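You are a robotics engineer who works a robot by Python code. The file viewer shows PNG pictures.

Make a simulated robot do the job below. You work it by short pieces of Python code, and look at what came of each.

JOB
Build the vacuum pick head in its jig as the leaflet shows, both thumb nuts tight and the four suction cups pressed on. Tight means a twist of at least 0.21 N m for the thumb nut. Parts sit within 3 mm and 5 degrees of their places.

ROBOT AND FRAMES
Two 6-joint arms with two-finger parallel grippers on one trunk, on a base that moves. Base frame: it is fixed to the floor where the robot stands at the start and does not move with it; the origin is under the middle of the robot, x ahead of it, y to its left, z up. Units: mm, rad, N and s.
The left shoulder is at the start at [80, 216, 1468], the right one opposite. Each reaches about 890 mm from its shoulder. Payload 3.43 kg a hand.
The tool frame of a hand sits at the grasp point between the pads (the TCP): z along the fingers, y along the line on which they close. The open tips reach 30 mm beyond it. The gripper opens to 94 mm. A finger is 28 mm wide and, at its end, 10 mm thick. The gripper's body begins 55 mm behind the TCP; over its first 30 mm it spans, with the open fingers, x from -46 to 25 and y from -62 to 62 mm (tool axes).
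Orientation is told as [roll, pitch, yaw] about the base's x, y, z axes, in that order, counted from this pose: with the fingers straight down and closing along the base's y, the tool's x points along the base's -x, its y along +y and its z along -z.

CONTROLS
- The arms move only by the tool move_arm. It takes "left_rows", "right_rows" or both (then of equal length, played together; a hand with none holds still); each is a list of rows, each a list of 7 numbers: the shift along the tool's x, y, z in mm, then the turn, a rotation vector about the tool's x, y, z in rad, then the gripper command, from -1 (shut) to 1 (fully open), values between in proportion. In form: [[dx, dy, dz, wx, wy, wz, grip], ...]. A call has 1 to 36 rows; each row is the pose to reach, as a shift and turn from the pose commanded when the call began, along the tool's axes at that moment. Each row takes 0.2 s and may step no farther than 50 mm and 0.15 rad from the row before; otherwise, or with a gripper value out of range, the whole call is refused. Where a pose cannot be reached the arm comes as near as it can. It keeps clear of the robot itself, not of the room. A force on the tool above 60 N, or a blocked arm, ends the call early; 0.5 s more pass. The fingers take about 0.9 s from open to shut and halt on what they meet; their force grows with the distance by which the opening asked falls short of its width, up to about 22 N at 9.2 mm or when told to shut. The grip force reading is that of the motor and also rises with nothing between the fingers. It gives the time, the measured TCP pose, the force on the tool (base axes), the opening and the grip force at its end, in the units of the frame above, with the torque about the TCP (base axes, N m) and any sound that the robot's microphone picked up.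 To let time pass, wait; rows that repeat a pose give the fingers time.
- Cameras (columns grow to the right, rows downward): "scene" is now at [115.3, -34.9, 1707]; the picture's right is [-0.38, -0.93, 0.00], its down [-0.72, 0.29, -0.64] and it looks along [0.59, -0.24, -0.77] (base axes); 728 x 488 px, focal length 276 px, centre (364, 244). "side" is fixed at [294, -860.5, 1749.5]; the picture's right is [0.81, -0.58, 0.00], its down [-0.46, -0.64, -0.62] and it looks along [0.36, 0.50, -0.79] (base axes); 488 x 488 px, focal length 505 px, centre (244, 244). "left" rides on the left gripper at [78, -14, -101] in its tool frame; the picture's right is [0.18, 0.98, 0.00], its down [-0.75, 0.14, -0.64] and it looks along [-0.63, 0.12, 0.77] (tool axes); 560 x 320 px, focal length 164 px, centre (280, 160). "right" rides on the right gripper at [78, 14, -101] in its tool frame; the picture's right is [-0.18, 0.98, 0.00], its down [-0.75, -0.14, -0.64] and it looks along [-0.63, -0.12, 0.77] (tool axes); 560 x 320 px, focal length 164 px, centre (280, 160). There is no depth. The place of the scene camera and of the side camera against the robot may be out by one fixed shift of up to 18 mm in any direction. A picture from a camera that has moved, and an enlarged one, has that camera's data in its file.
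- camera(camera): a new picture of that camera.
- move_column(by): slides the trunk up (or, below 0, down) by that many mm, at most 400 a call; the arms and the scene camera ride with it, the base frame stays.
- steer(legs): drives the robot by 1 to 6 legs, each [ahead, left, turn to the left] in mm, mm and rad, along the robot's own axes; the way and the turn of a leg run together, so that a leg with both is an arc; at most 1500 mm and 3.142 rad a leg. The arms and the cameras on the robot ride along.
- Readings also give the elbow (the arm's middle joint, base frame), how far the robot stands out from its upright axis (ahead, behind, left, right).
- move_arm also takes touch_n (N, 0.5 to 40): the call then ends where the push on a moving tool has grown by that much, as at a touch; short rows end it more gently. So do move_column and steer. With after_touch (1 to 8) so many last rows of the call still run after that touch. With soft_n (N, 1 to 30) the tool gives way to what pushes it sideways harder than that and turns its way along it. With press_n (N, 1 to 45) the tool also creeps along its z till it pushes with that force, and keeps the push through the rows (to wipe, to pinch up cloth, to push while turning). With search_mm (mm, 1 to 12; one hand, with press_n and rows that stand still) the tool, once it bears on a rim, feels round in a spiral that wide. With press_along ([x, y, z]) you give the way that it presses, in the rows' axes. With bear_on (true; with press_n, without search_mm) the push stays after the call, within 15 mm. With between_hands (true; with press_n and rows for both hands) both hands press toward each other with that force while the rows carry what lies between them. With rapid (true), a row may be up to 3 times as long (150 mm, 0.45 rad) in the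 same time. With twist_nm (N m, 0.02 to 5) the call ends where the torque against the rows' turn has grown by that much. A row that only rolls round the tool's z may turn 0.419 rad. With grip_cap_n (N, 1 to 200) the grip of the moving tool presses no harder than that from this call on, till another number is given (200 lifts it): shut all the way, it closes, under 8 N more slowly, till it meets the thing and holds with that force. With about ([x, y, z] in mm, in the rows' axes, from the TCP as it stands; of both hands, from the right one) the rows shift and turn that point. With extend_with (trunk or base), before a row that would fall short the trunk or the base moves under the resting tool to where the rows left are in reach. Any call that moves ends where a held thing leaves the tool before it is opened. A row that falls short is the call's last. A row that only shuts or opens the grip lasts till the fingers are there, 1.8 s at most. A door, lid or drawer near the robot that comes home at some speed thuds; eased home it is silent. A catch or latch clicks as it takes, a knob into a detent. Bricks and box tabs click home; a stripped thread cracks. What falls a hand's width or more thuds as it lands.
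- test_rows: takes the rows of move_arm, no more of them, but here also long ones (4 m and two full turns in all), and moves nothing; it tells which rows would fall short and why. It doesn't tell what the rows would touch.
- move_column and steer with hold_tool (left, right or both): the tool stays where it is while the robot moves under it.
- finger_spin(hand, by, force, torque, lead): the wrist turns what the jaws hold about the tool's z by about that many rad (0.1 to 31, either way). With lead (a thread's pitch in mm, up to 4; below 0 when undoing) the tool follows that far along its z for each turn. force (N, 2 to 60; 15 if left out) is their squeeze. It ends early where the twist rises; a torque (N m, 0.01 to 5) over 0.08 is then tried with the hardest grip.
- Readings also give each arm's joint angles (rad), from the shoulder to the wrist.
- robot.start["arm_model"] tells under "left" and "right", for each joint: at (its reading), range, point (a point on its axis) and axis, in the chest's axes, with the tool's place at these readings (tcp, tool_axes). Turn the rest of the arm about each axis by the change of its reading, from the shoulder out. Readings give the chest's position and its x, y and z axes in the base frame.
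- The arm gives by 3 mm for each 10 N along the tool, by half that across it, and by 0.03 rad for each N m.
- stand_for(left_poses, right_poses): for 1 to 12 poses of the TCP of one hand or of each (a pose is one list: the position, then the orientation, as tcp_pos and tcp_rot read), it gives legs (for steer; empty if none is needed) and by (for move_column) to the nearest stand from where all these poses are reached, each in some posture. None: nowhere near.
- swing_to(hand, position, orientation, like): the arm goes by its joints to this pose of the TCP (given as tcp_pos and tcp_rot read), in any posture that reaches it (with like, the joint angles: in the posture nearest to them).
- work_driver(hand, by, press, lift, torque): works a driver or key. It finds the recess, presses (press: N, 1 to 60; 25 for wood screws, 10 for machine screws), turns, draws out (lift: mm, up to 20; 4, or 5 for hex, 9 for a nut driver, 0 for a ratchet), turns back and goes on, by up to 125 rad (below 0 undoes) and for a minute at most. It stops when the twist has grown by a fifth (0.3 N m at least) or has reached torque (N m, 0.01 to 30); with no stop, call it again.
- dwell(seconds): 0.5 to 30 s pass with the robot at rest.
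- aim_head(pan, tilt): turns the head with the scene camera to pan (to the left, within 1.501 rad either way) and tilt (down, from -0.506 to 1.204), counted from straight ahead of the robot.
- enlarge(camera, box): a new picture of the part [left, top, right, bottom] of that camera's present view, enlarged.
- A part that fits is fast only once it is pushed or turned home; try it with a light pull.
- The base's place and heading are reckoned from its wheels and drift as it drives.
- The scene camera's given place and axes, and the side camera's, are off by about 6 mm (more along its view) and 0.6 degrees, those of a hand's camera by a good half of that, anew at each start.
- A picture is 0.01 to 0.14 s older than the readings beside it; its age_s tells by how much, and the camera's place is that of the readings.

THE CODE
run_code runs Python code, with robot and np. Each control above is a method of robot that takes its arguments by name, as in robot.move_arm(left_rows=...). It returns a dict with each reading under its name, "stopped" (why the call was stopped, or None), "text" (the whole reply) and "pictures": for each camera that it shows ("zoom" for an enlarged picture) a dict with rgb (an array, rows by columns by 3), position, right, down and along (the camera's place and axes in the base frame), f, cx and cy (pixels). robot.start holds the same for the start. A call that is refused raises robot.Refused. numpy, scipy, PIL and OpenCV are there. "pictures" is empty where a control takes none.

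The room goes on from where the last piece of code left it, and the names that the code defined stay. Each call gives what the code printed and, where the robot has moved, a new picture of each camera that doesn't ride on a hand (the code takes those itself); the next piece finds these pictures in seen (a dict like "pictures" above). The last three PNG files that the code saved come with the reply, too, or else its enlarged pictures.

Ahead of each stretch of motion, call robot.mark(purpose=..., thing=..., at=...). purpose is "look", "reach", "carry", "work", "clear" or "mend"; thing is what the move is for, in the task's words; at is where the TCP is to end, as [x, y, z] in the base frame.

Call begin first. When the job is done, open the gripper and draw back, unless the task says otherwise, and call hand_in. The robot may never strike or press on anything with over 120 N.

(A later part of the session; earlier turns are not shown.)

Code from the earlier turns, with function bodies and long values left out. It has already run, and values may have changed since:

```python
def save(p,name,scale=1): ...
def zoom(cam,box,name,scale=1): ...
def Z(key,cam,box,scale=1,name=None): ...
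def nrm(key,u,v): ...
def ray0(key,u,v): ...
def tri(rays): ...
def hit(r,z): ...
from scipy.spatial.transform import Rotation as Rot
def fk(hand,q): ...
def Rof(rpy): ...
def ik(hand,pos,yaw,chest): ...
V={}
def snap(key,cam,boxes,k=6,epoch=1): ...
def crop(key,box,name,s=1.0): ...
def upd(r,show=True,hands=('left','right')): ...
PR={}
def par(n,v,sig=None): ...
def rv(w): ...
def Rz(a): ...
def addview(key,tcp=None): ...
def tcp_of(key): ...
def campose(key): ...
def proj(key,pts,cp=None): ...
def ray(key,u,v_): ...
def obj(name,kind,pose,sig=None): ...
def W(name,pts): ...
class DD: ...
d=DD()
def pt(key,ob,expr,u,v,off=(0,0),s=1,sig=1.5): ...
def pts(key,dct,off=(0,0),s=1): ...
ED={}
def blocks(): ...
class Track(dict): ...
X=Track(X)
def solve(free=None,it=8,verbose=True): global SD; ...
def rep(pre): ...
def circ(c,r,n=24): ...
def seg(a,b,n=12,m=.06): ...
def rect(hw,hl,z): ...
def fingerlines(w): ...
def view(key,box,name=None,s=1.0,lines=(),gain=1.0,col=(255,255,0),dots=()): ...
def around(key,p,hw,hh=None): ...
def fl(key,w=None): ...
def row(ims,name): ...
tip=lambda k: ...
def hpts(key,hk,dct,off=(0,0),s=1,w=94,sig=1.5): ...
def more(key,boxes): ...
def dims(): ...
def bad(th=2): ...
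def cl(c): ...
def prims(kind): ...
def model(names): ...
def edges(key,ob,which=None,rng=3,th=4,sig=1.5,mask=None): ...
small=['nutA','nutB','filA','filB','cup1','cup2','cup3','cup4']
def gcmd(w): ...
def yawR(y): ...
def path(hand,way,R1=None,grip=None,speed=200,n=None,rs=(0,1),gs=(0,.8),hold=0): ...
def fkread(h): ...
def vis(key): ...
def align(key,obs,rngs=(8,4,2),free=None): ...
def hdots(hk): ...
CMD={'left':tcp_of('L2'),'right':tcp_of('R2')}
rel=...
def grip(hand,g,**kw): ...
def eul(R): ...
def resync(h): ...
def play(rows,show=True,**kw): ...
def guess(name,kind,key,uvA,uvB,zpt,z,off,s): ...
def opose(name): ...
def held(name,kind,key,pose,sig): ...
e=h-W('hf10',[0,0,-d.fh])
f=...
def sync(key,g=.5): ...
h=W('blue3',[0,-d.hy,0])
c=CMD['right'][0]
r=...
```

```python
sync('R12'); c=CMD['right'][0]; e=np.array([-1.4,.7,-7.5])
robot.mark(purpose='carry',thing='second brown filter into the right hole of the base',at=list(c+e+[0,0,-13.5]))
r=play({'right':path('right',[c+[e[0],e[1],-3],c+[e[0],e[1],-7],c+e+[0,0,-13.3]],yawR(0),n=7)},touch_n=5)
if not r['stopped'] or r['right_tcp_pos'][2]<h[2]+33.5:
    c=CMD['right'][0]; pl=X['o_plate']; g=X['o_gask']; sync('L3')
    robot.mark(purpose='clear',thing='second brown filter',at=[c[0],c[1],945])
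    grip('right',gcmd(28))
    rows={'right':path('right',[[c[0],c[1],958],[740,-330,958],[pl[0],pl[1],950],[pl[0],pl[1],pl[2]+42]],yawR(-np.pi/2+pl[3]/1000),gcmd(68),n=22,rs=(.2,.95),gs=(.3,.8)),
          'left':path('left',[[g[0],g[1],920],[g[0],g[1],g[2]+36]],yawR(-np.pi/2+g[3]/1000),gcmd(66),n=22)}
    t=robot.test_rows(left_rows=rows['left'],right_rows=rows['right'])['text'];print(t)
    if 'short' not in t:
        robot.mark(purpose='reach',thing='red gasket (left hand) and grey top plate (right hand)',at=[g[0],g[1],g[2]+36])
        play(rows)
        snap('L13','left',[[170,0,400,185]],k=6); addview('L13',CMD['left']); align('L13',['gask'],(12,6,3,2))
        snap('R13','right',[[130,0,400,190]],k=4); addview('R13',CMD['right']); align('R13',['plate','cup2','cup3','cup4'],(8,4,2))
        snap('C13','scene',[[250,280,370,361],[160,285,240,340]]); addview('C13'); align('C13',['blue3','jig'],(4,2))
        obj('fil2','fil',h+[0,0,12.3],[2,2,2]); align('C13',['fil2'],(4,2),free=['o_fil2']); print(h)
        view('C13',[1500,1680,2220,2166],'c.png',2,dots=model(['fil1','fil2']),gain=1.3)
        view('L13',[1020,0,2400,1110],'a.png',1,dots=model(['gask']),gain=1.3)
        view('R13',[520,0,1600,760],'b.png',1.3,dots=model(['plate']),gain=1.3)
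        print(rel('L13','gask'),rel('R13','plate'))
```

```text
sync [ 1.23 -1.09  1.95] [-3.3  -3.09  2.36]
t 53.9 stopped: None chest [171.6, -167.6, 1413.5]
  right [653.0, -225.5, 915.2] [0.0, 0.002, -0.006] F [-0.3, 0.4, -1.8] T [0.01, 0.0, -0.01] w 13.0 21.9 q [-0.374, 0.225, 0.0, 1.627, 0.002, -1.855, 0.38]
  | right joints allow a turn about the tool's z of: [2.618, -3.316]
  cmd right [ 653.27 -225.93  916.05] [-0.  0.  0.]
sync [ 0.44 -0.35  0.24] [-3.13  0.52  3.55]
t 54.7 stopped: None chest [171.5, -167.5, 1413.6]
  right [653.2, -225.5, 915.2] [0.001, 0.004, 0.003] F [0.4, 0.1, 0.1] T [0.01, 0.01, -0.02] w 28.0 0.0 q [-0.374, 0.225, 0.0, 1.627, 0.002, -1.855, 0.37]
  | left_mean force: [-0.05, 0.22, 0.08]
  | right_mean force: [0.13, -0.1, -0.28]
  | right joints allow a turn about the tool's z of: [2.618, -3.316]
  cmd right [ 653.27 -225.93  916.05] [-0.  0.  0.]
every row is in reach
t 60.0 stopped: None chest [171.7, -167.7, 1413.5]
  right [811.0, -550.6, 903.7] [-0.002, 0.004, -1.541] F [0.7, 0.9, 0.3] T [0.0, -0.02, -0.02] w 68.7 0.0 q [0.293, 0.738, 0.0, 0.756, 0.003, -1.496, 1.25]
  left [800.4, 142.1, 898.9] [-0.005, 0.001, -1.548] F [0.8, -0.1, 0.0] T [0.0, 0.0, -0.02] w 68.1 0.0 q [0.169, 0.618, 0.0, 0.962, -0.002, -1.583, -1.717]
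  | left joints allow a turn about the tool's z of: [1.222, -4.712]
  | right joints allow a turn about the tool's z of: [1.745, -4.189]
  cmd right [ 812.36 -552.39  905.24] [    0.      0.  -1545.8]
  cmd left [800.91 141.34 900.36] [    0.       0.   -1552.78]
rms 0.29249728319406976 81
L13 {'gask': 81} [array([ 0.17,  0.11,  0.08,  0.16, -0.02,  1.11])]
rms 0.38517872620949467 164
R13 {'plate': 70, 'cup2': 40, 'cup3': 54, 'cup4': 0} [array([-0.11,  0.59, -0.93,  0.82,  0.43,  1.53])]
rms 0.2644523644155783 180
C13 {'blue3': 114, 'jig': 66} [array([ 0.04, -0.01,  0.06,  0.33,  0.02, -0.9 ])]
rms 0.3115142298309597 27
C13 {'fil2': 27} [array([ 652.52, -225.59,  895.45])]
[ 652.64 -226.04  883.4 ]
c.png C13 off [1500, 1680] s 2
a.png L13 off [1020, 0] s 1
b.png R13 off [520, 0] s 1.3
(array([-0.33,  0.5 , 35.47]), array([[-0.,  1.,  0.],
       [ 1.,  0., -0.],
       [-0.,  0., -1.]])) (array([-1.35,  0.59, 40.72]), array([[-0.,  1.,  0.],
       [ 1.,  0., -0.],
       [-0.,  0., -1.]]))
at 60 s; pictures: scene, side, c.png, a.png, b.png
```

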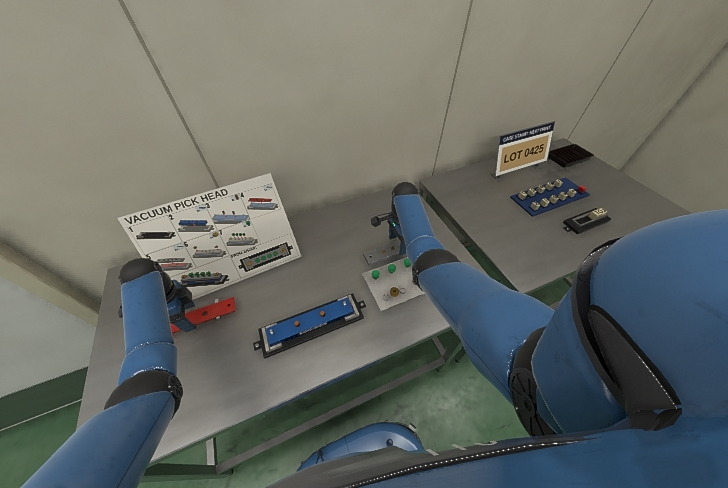

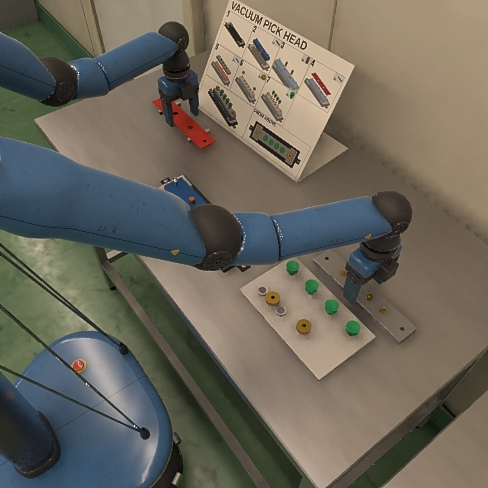

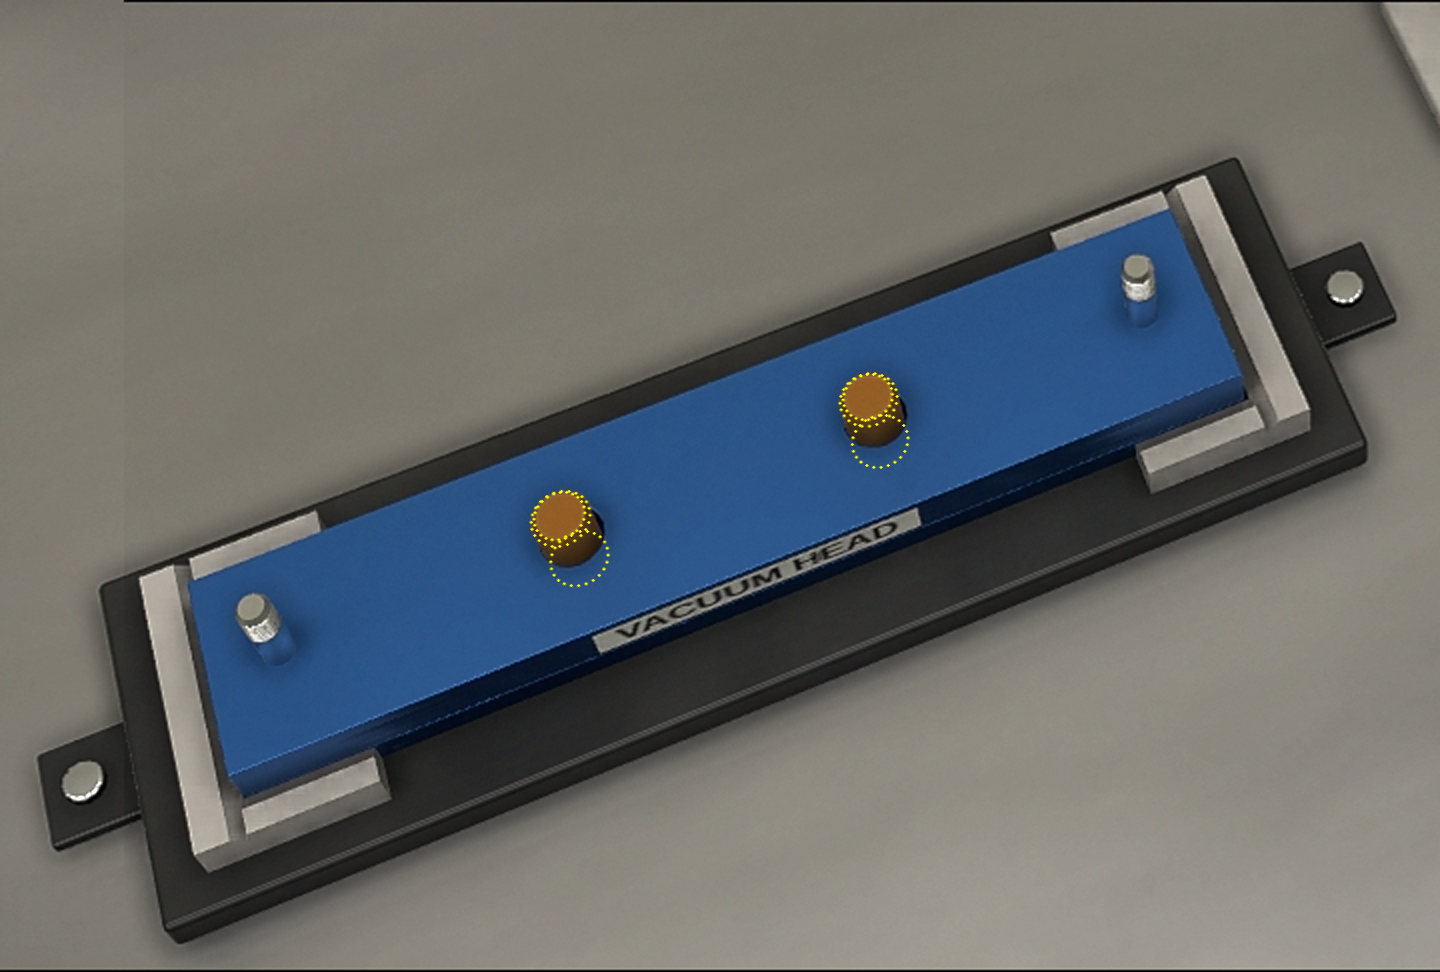

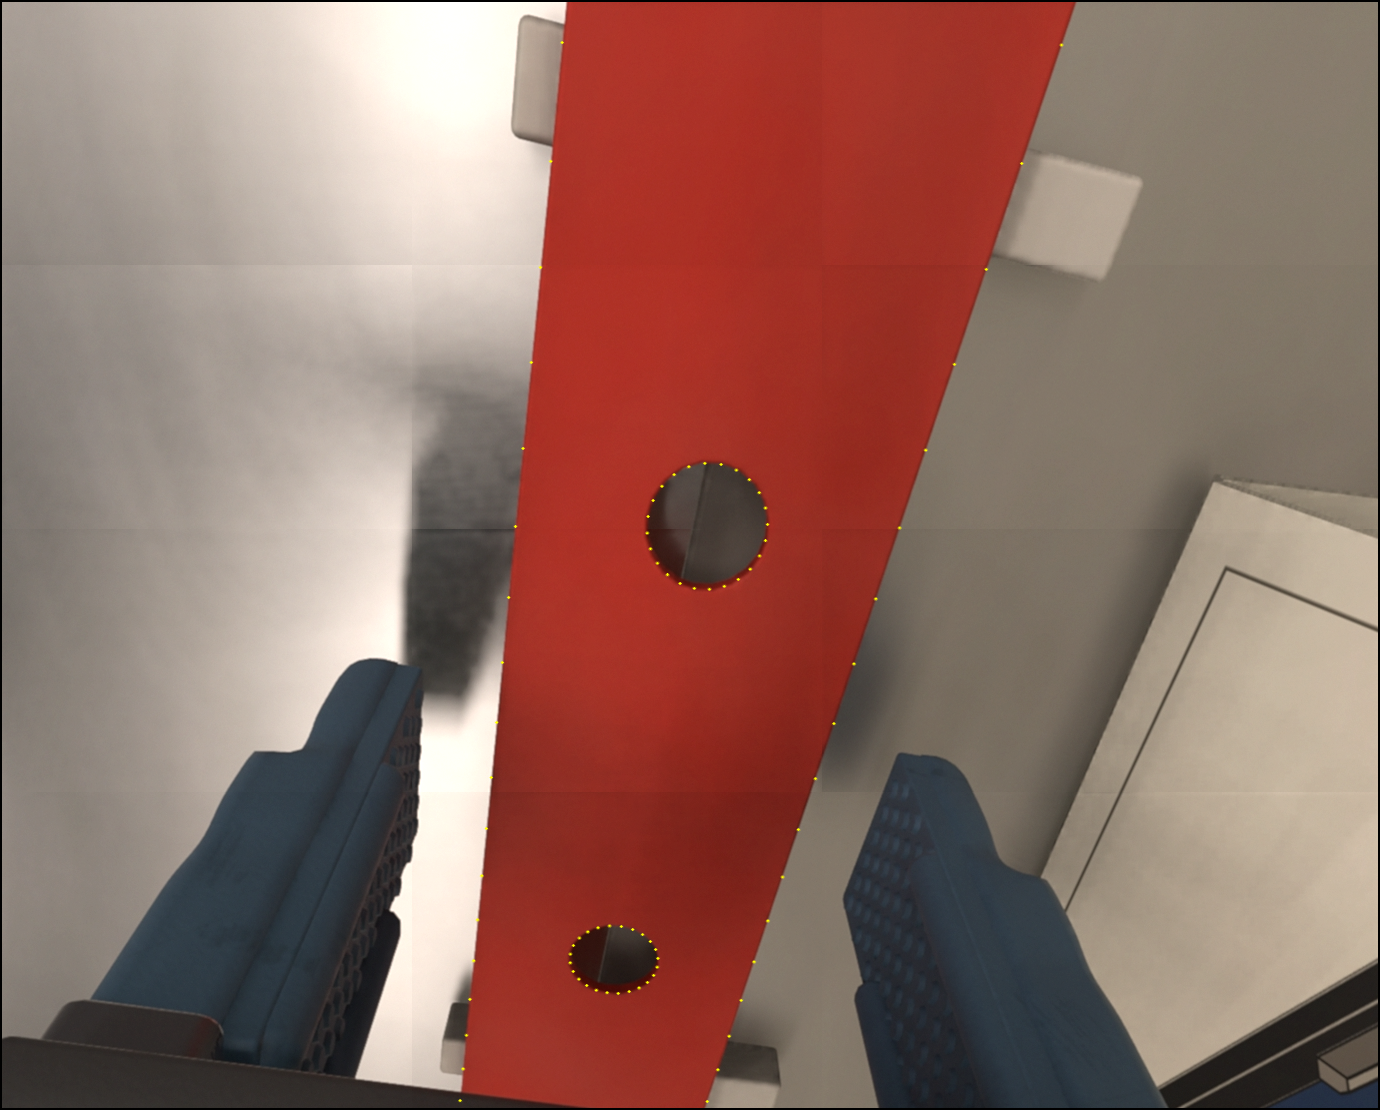

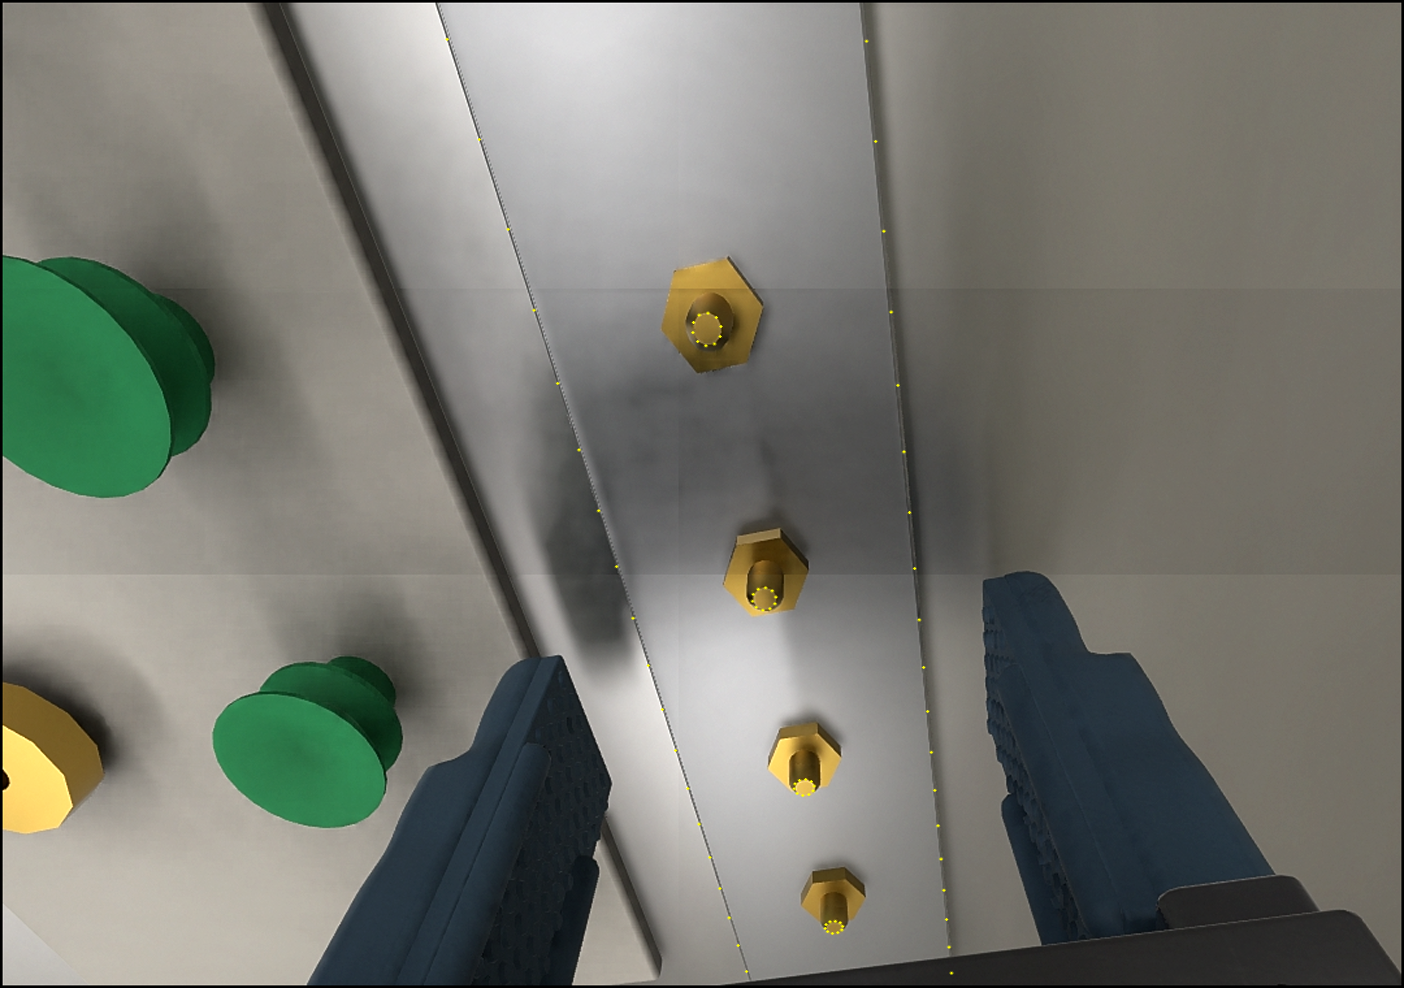

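```python
solve(it=5); rep(('o_blue3','o_gask','o_plate'))
sync('L13'); g=X['o_gask']; b=X['o_blue3']
robot.mark(purpose='reach',thing='red gasket',at=[g[0],g[1],g[2]+23.5])
play({'left':path('left',[[g[0],g[1],g[2]+23.5]],yawR(-np.pi/2+g[3]/1000),n=3)})
r=grip('left',-1,grip_cap_n=14)
if 44<r['left_grip_width']<52:
    robot.mark(purpose='carry',thing='red gasket over the studs onto the base',at=[b[0],b[1],b[2]+31])
    rows=path('left',[[g[0],g[1],962],[720,-70,962],[b[0],b[1],960],[b[0],b[1],939]],yawR(-np.pi/2+b[3]/1000),n=24,hold=1)
    t=robot.test_rows(left_rows=rows)['text'];print(t)
    if 'short' not in t:
        r=play({'left':rows})
        snap('L14','left',[[170,0,400,185]],k=6); addview('L14',CMD['left'])
        held('hg14','gask','L14',[0,0,-23.5,0,0,0],[1,2,2,10,30,30]); align('L14',['hg14'],(8,4,2),free=['o_hg14'])
        snap('C14','scene',[[250,275,370,356]]); addview('C14'); snap('S14','side',[[148,160,262,270]])
        view('L14',[1020,0,2400,1110],'a.png',.8,dots=model(['hg14','fil1','fil2']),gain=1.3)
        view('S14',[888,960,1572,1620],'b.png',1.6,dots=model(['hg14']),gain=1.3)
        view('C14',[1500,1650,2220,2136],'c.png',2,dots=model(['hg14']),gain=1.3)
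```

```text
rms 0.2724956212685081 9013
o_plate [ 812.44 -552.44  863.53   24.95] [0.21 0.22 0.45 0.68]
o_gask [801.01 141.44 864.6   17.87] [0.29 0.31 0.47 0.71]
o_blue3 [ 652.1  -187.86  883.4    18.66] [0.2  0.2  0.46 0.84]
sync [-0.28  0.3  -0.51] [-3.44  0.34  3.91]
t 61.1 stopped: None chest [171.6, -167.6, 1413.6]
  left [801.3, 141.5, 889.5] [-0.005, -0.001, -1.548] F [0.6, 0.0, 0.3] T [-0.03, 0.0, -0.02] w 68.1 0.0 q [0.168, 0.627, 0.0, 0.913, -0.002, -1.543, -1.716]
  | left joints allow a turn about the tool's z of: [1.222, -4.712]
  cmd left [801.01 141.44 888.1 ] [    0.       0.   -1552.92]
t 62.5 stopped: None chest [171.4, -167.7, 1413.6]
  left [800.8, 140.7, 888.4] [-0.005, 0.001, -1.548] F [0.8, -0.6, 0.9] T [-0.03, 0.0, -0.04] w 49.2 12.4 q [0.168, 0.627, 0.0, 0.909, -0.002, -1.541, -1.716]
  | left_mean force: [-0.06, -0.18, 0.23]
  | right_mean force: [0.05, 0.1, -0.09]
  | left joints allow a turn about the tool's z of: [1.222, -4.712]
  cmd left [801.01 141.44 888.1 ] [    0.       0.   -1552.92]
every row is in reach
t 68.0 stopped: None chest [171.6, -167.8, 1413.6]
  left [651.4, -189.4, 938.2] [-0.005, 0.001, -1.549] F [0.1, 0.5, -1.2] T [-0.03, -0.01, -0.02] w 49.2 12.3 q [-0.532, 0.33, 0.0, 1.548, 0.002, -1.883, -1.016]
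  | left joints allow a turn about the tool's z of: [1.92, -4.014]
  cmd left [ 652.1  -187.86  939.  ] [    0.       0.   -1552.13]
rms 0.2811996676436053 63
L14 {'hg14': 63} [array([ -0.06,   0.34, -23.67,  -1.83,  -0.09,  -2.98])]
a.png L14 off [1020, 0] s 0.8
b.png S14 off [888, 960] s 1.6
c.png C14 off [1500, 1650] s 2
at 68 s; pictures: scene, side, a.png, b.png, c.png
```

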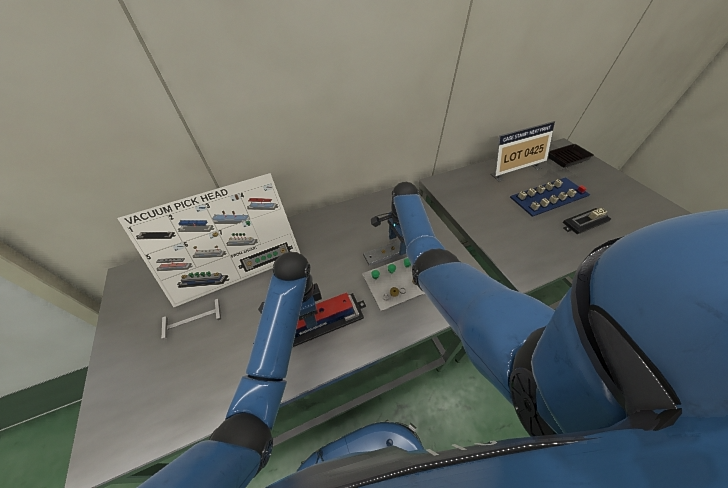

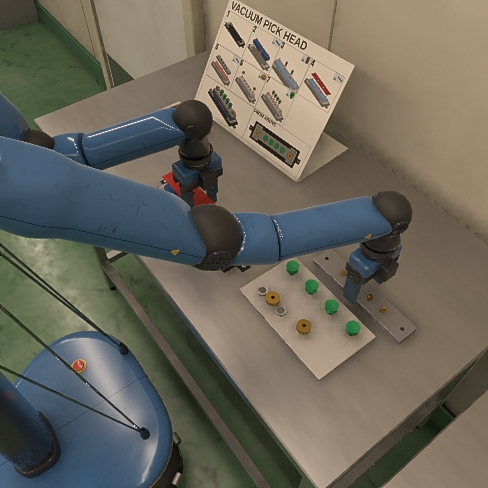

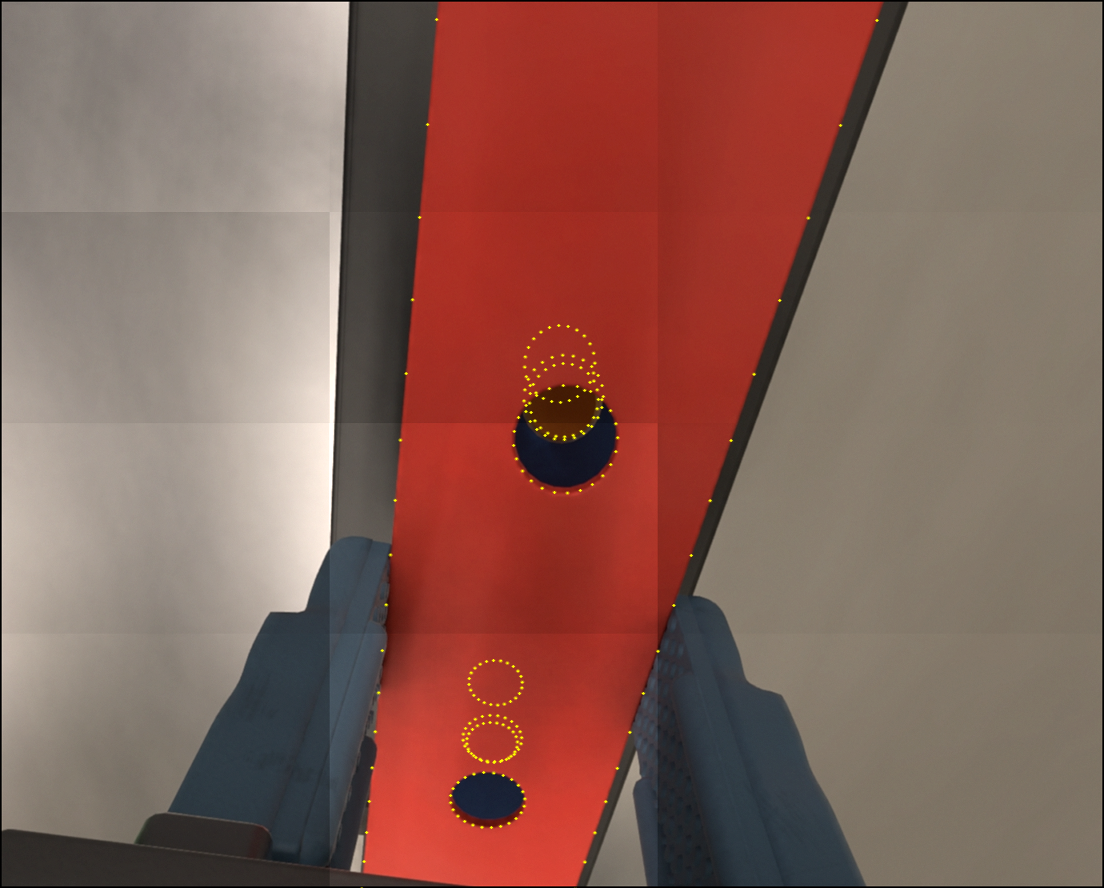

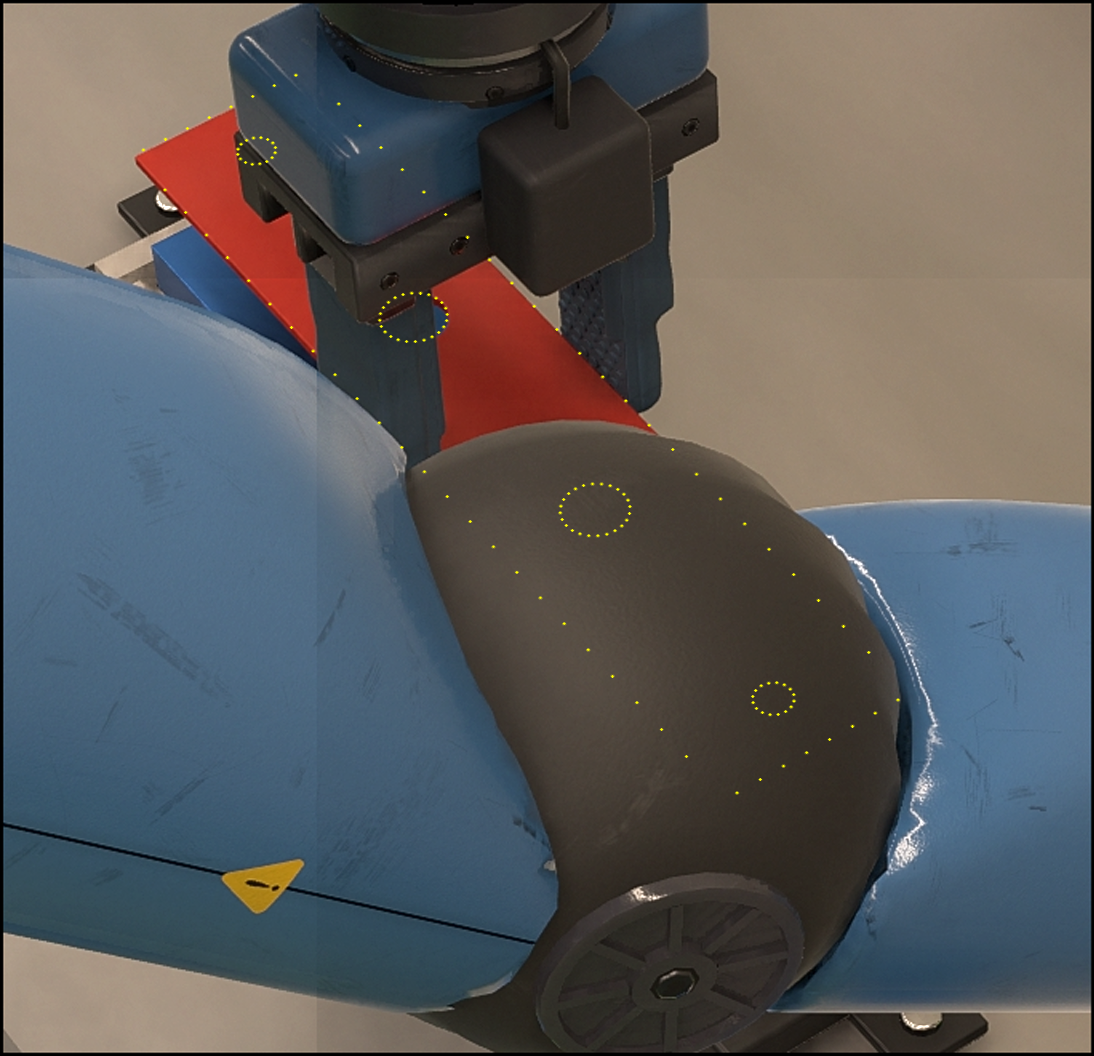

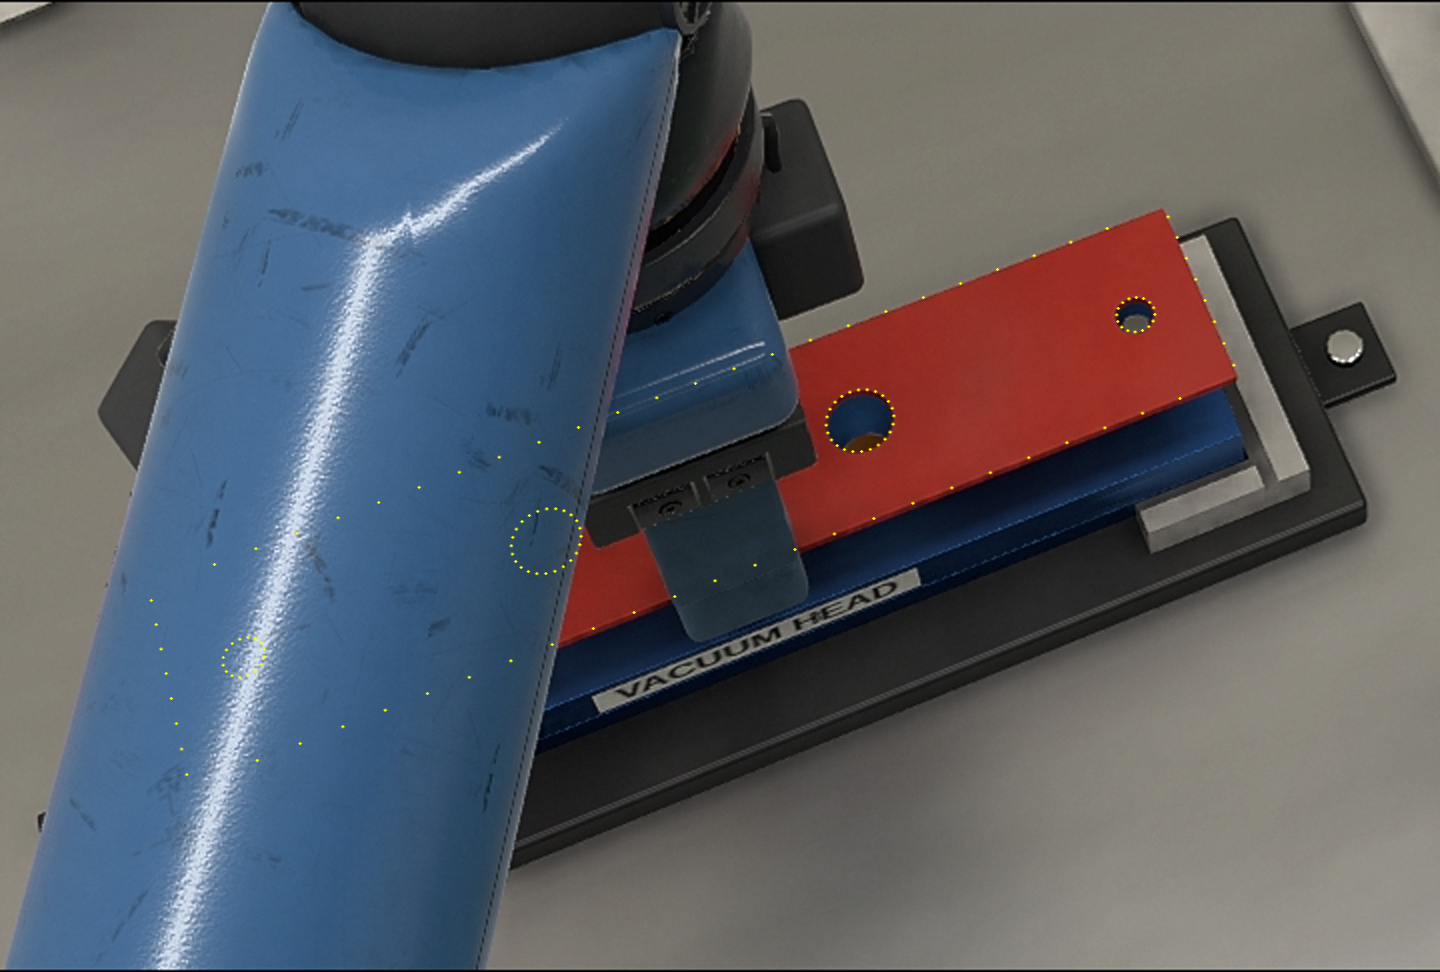

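```python
more('C14',[[330,250,450,330]])
pts('C14',dict(boltR=(1344.5,347),eRB=(1205.5,236.5),eRF=(1309,471)),(1500,1650),2)
for rng in(3,2):
    for ob in('cup1','cup2','nutA'): edges('C14',ob,rng=rng)
    edges('C14','jig',rng=rng,mask=lambda P3,uv:P3[1]<-300 and(P3[0]<625 or P3[1]<-322)); edges('C14','blue3',which=[2],rng=rng,mask=lambda P3,uv:P3[1]<-210)
    solve(['v_C14'])
for rng in(4,3,2):
    edges('C14','hg14',which=[0,1,5,7],rng=rng,mask=lambda P3,uv:P3[1]<-218); edges('S14','hg14',which=[0,3],rng=rng,mask=lambda P3,uv:(P3[1]>-70 and P3[0]<652) or(-200<P3[1]<-145))
    edges('L14','fil1',which=[0],rng=rng+2,th=1.5,mask=lambda P3,uv:P3[1]<X['o_fil1'][1]+1)
    solve(['v_L14','o_hg14'])
print(X['v_C14'],X['v_L14'],X['o_hg14']); p,R=opose('hg14'); print(p,Rot.from_matrix(R).as_euler('xyz')*1000,X['o_blue3'])
print(W('hg14',[[0,d.sy,-2],[0,-d.sy,-2]])-W('blue3',[[0,d.sy,d.sh],[0,-d.sy,d.sh]]))
row([view('C14',around('C14',W('hg14',[0,-d.sy,0]),60),s=5,dots=model(['hg14','blue3']),gain=1.5),view('L14',around('L14',W('hg14',[0,d.hy,0]),120),s=2.5,dots=model(['hg14','fil1']),gain=2)],'a.png')
```

```text
rms 0.2745087359479695 217
rms 0.22864039170943828 215
rms 0.34981008912276634 136
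rms 0.2901370015736992 132
rms 0.3002186940887544 139
[-0.01 -0.04  0.13  0.08 -0.27 -0.32] [ 0.3   0.19 -0.56 -0.13 -0.06  0.15] [ -0.05   0.28 -23.77  -1.79  -1.16  -5.89]
[ 652.04 -187.82  914.41] [-0.86 -2.39 20.02] [ 652.1  -187.86  883.4    18.66]
[[-0.19  0.03  3.67]
 [ 0.1   0.03  3.86]]
at 68 s; pictures: a.png
```

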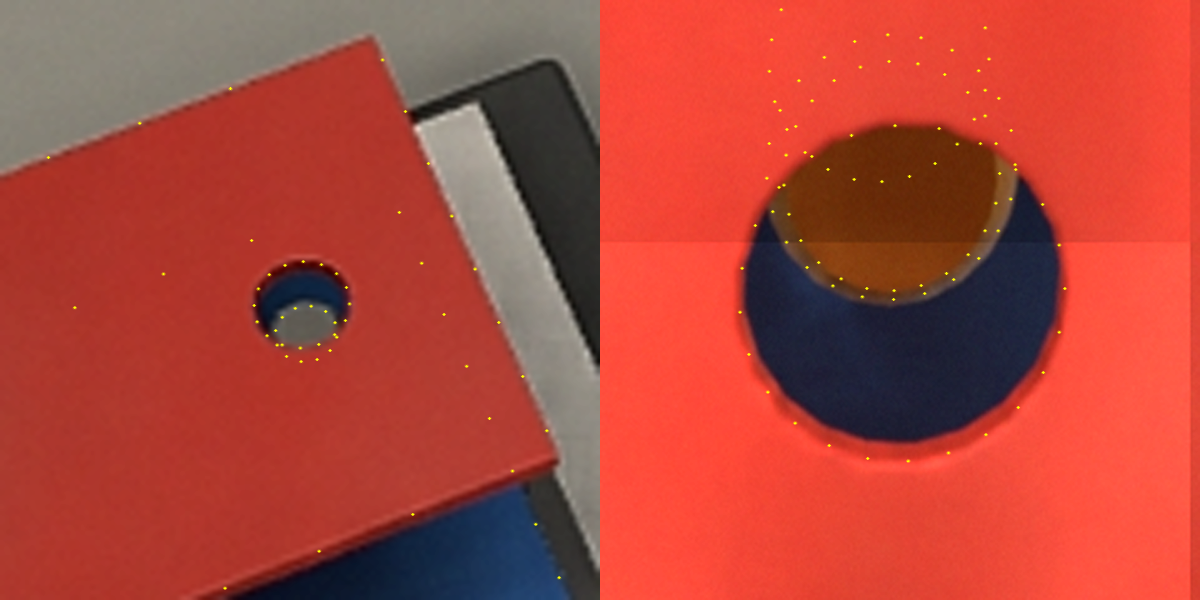

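```python
CMD['left']=(tcp_of('L14')[0],CMD['left'][1]); c=CMD['left'][0]
robot.mark(purpose='carry',thing='red gasket over the studs onto the base',at=[c[0],c[1],914.2])
r=play({'left':path('left',[[c[0]+.1,c[1],914.2]],n=8)},touch_n=3.5)
snap('L15','left',[[170,0,400,185]],k=4); addview('L15',CMD['left'])
held('hg15','gask','L15',X['o_hg14'],[1,2,2,10,30,30]); align('L15',['hg15'],(8,4,2),free=['o_hg15'])
snap('C15','scene',[[250,275,370,356]]); addview('C15')
view('L15',[680,0,1600,740],'a.png',1.2,dots=model(['hg15','fil1','fil2']),gain=1.3)
view('C15',[1500,1650,2220,2136],'c.png',2,gain=1.3)
```

```text
t 69.8 stopped: None chest [171.6, -167.7, 1413.6]
  left [652.7, -188.1, 916.4] [-0.005, 0.001, -1.549] F [-0.3, -0.5, -0.9] T [0.0, 0.0, 0.03] w 49.2 12.6 q [-0.531, 0.319, 0.0, 1.492, 0.002, -1.817, -1.016]
  | left joints allow a turn about the tool's z of: [1.92, -4.014]
  cmd left [ 652.28 -188.11  914.2 ] [    0.       0.   -1552.13]
rms 0.40525174072265185 59
L15 {'hg15': 59} [array([ -0.14,   0.53, -23.51,  -2.4 ,  -3.79, -10.08])]
a.png L15 off [680, 0] s 1.2
c.png C15 off [1500, 1650] s 2
at 70 s; pictures: scene, side, a.png, c.png
```

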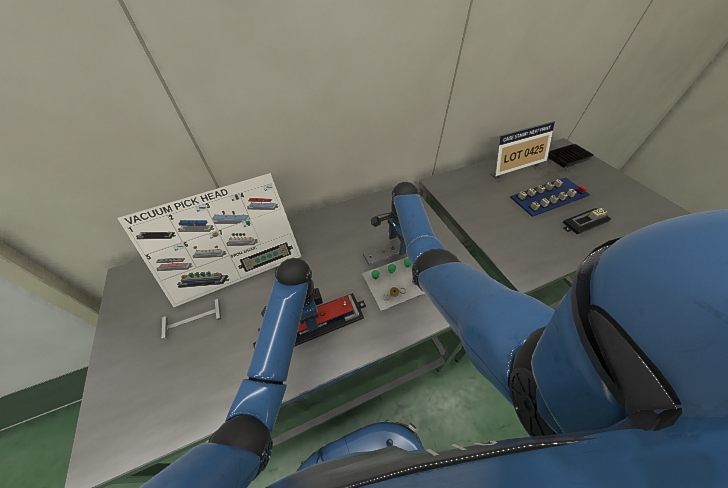

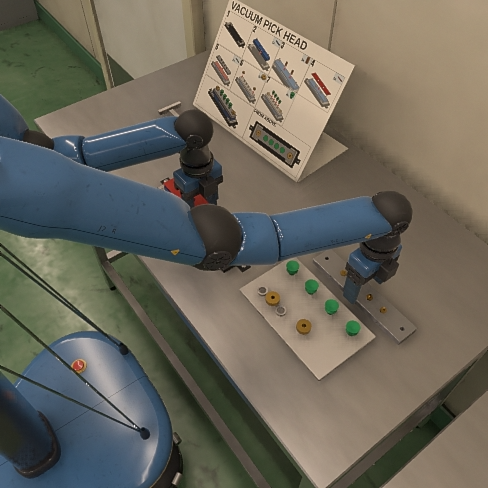

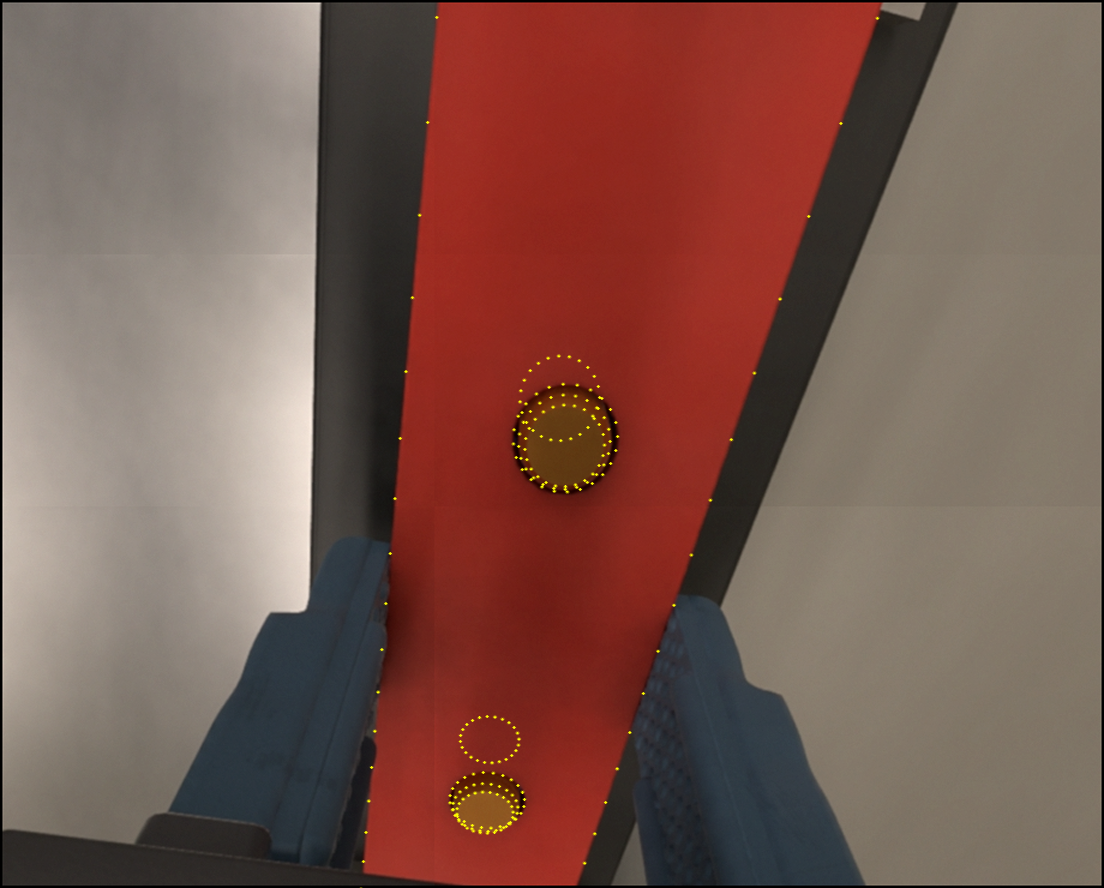

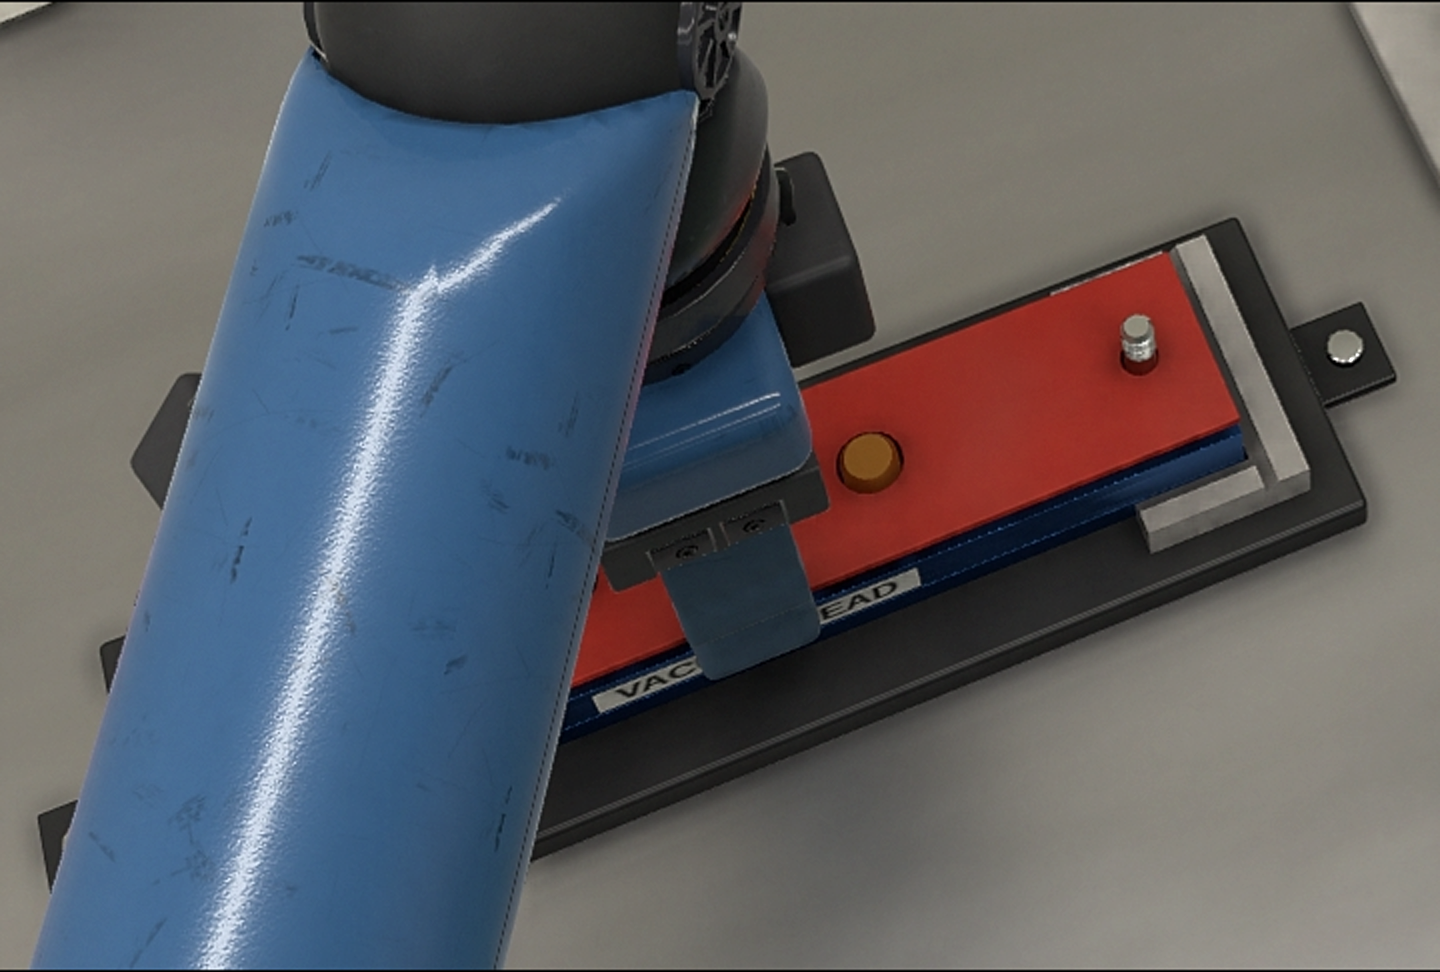

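```python
c=CMD['left'][0]; sync('R13'); pl=X['o_plate']
robot.mark(purpose='clear',thing='red gasket',at=[700,140,958])
grip('left',gcmd(64))
rows={'left':path('left',[[c[0],c[1],962],[665,-100,960],[700,140,958]],n=15),
      'right':path('right',[[pl[0],pl[1],895],[pl[0],pl[1],882.3]],yawR(-np.pi/2+pl[3]/1000),n=15)}
play(rows)
snap('R16','right',[[130,0,400,190]],k=4); addview('R16',CMD['right']); align('R16',['plate','cup3'],(8,4,2)); print(tcp_of('R16')[0],rel('R16','plate')[0],rel('R16','plate')[1]*1000)
snap('C16','scene',[[250,280,370,361]]); addview('C16'); align('C16',['jig'],(4,2))
b=X['o_blue3']; obj('gask2','gask',b+[0,0,2,0],[2,2,3,10]); align('C16',['gask2'],(4,2),free=['o_gask2'])
view('C16',[1500,1680,2220,2166],'c.png',2,dots=model(['gask2']),gain=1.3)
```

```text
sync [-0.48  1.05 -1.18] [-1.31  2.41  2.33]
t 70.6 stopped: None chest [171.5, -167.8, 1413.6]
  left [650.7, -187.5, 914.4] [0.003, -0.002, -1.548] F [0.2, 0.6, -0.6] T [0.03, -0.04, 0.01] w 64.2 0.0 q [-0.532, 0.311, 0.0, 1.503, 0.002, -1.812, -1.016]
  | left_mean force: [-0.03, -0.19, -0.15]
  | right_mean force: [0.24, 0.0, 0.26]
  | left joints allow a turn about the tool's z of: [1.92, -4.014]
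  cmd left [ 652.28 -188.11  914.2 ] [    0.       0.   -1552.13]
t 73.9 stopped: None chest [171.6, -167.6, 1413.5]
  left [699.4, 140.8, 958.2] [0.003, -0.004, -1.548] F [0.2, -0.7, 0.6] T [-0.02, -0.01, -0.01] w 64.2 0.1 q [0.206, 0.316, 0.0, 1.634, 0.003, -1.95, -1.752]
  right [812.0, -552.6, 881.8] [-0.002, 0.004, -1.541] F [0.5, -0.2, 0.3] T [0.01, -0.04, -0.01] w 68.7 0.0 q [0.295, 0.778, 0.0, 0.607, 0.003, -1.389, 1.248]
  | left joints allow a turn about the tool's z of: [1.222, -4.712]
  | right joints allow a turn about the tool's z of: [1.745, -4.189]
  cmd left [700. 140. 958.] [    0.       0.   -1552.13]
  cmd right [ 812.44 -552.44  882.3 ] [    0.       0.   -1545.85]
rms 0.3416612155159149 108
R16 {'plate': 53, 'cup3': 55} [array([ 0.09, -0.41,  0.02,  0.  , -0.1 ,  0.82])]
[ 812.58 -553.    882.08] [ 0.52 -0.11 18.56] [[   -2.5    999.99     2.47]
 [ 1000.       2.5     -0.85]
 [   -0.85     2.47 -1000.  ]]
rms 0.44430019064562876 76
C16 {'jig': 76} [array([-0.08, -0.  ,  0.22,  0.01,  0.23,  0.04])]
rms 0.2582649819331924 125
C16 {'gask2': 125} [array([ 651.09, -187.58,  886.71,   19.28])]
c.png C16 off [1500, 1680] s 2
at 74 s; pictures: scene, side, c.png
```

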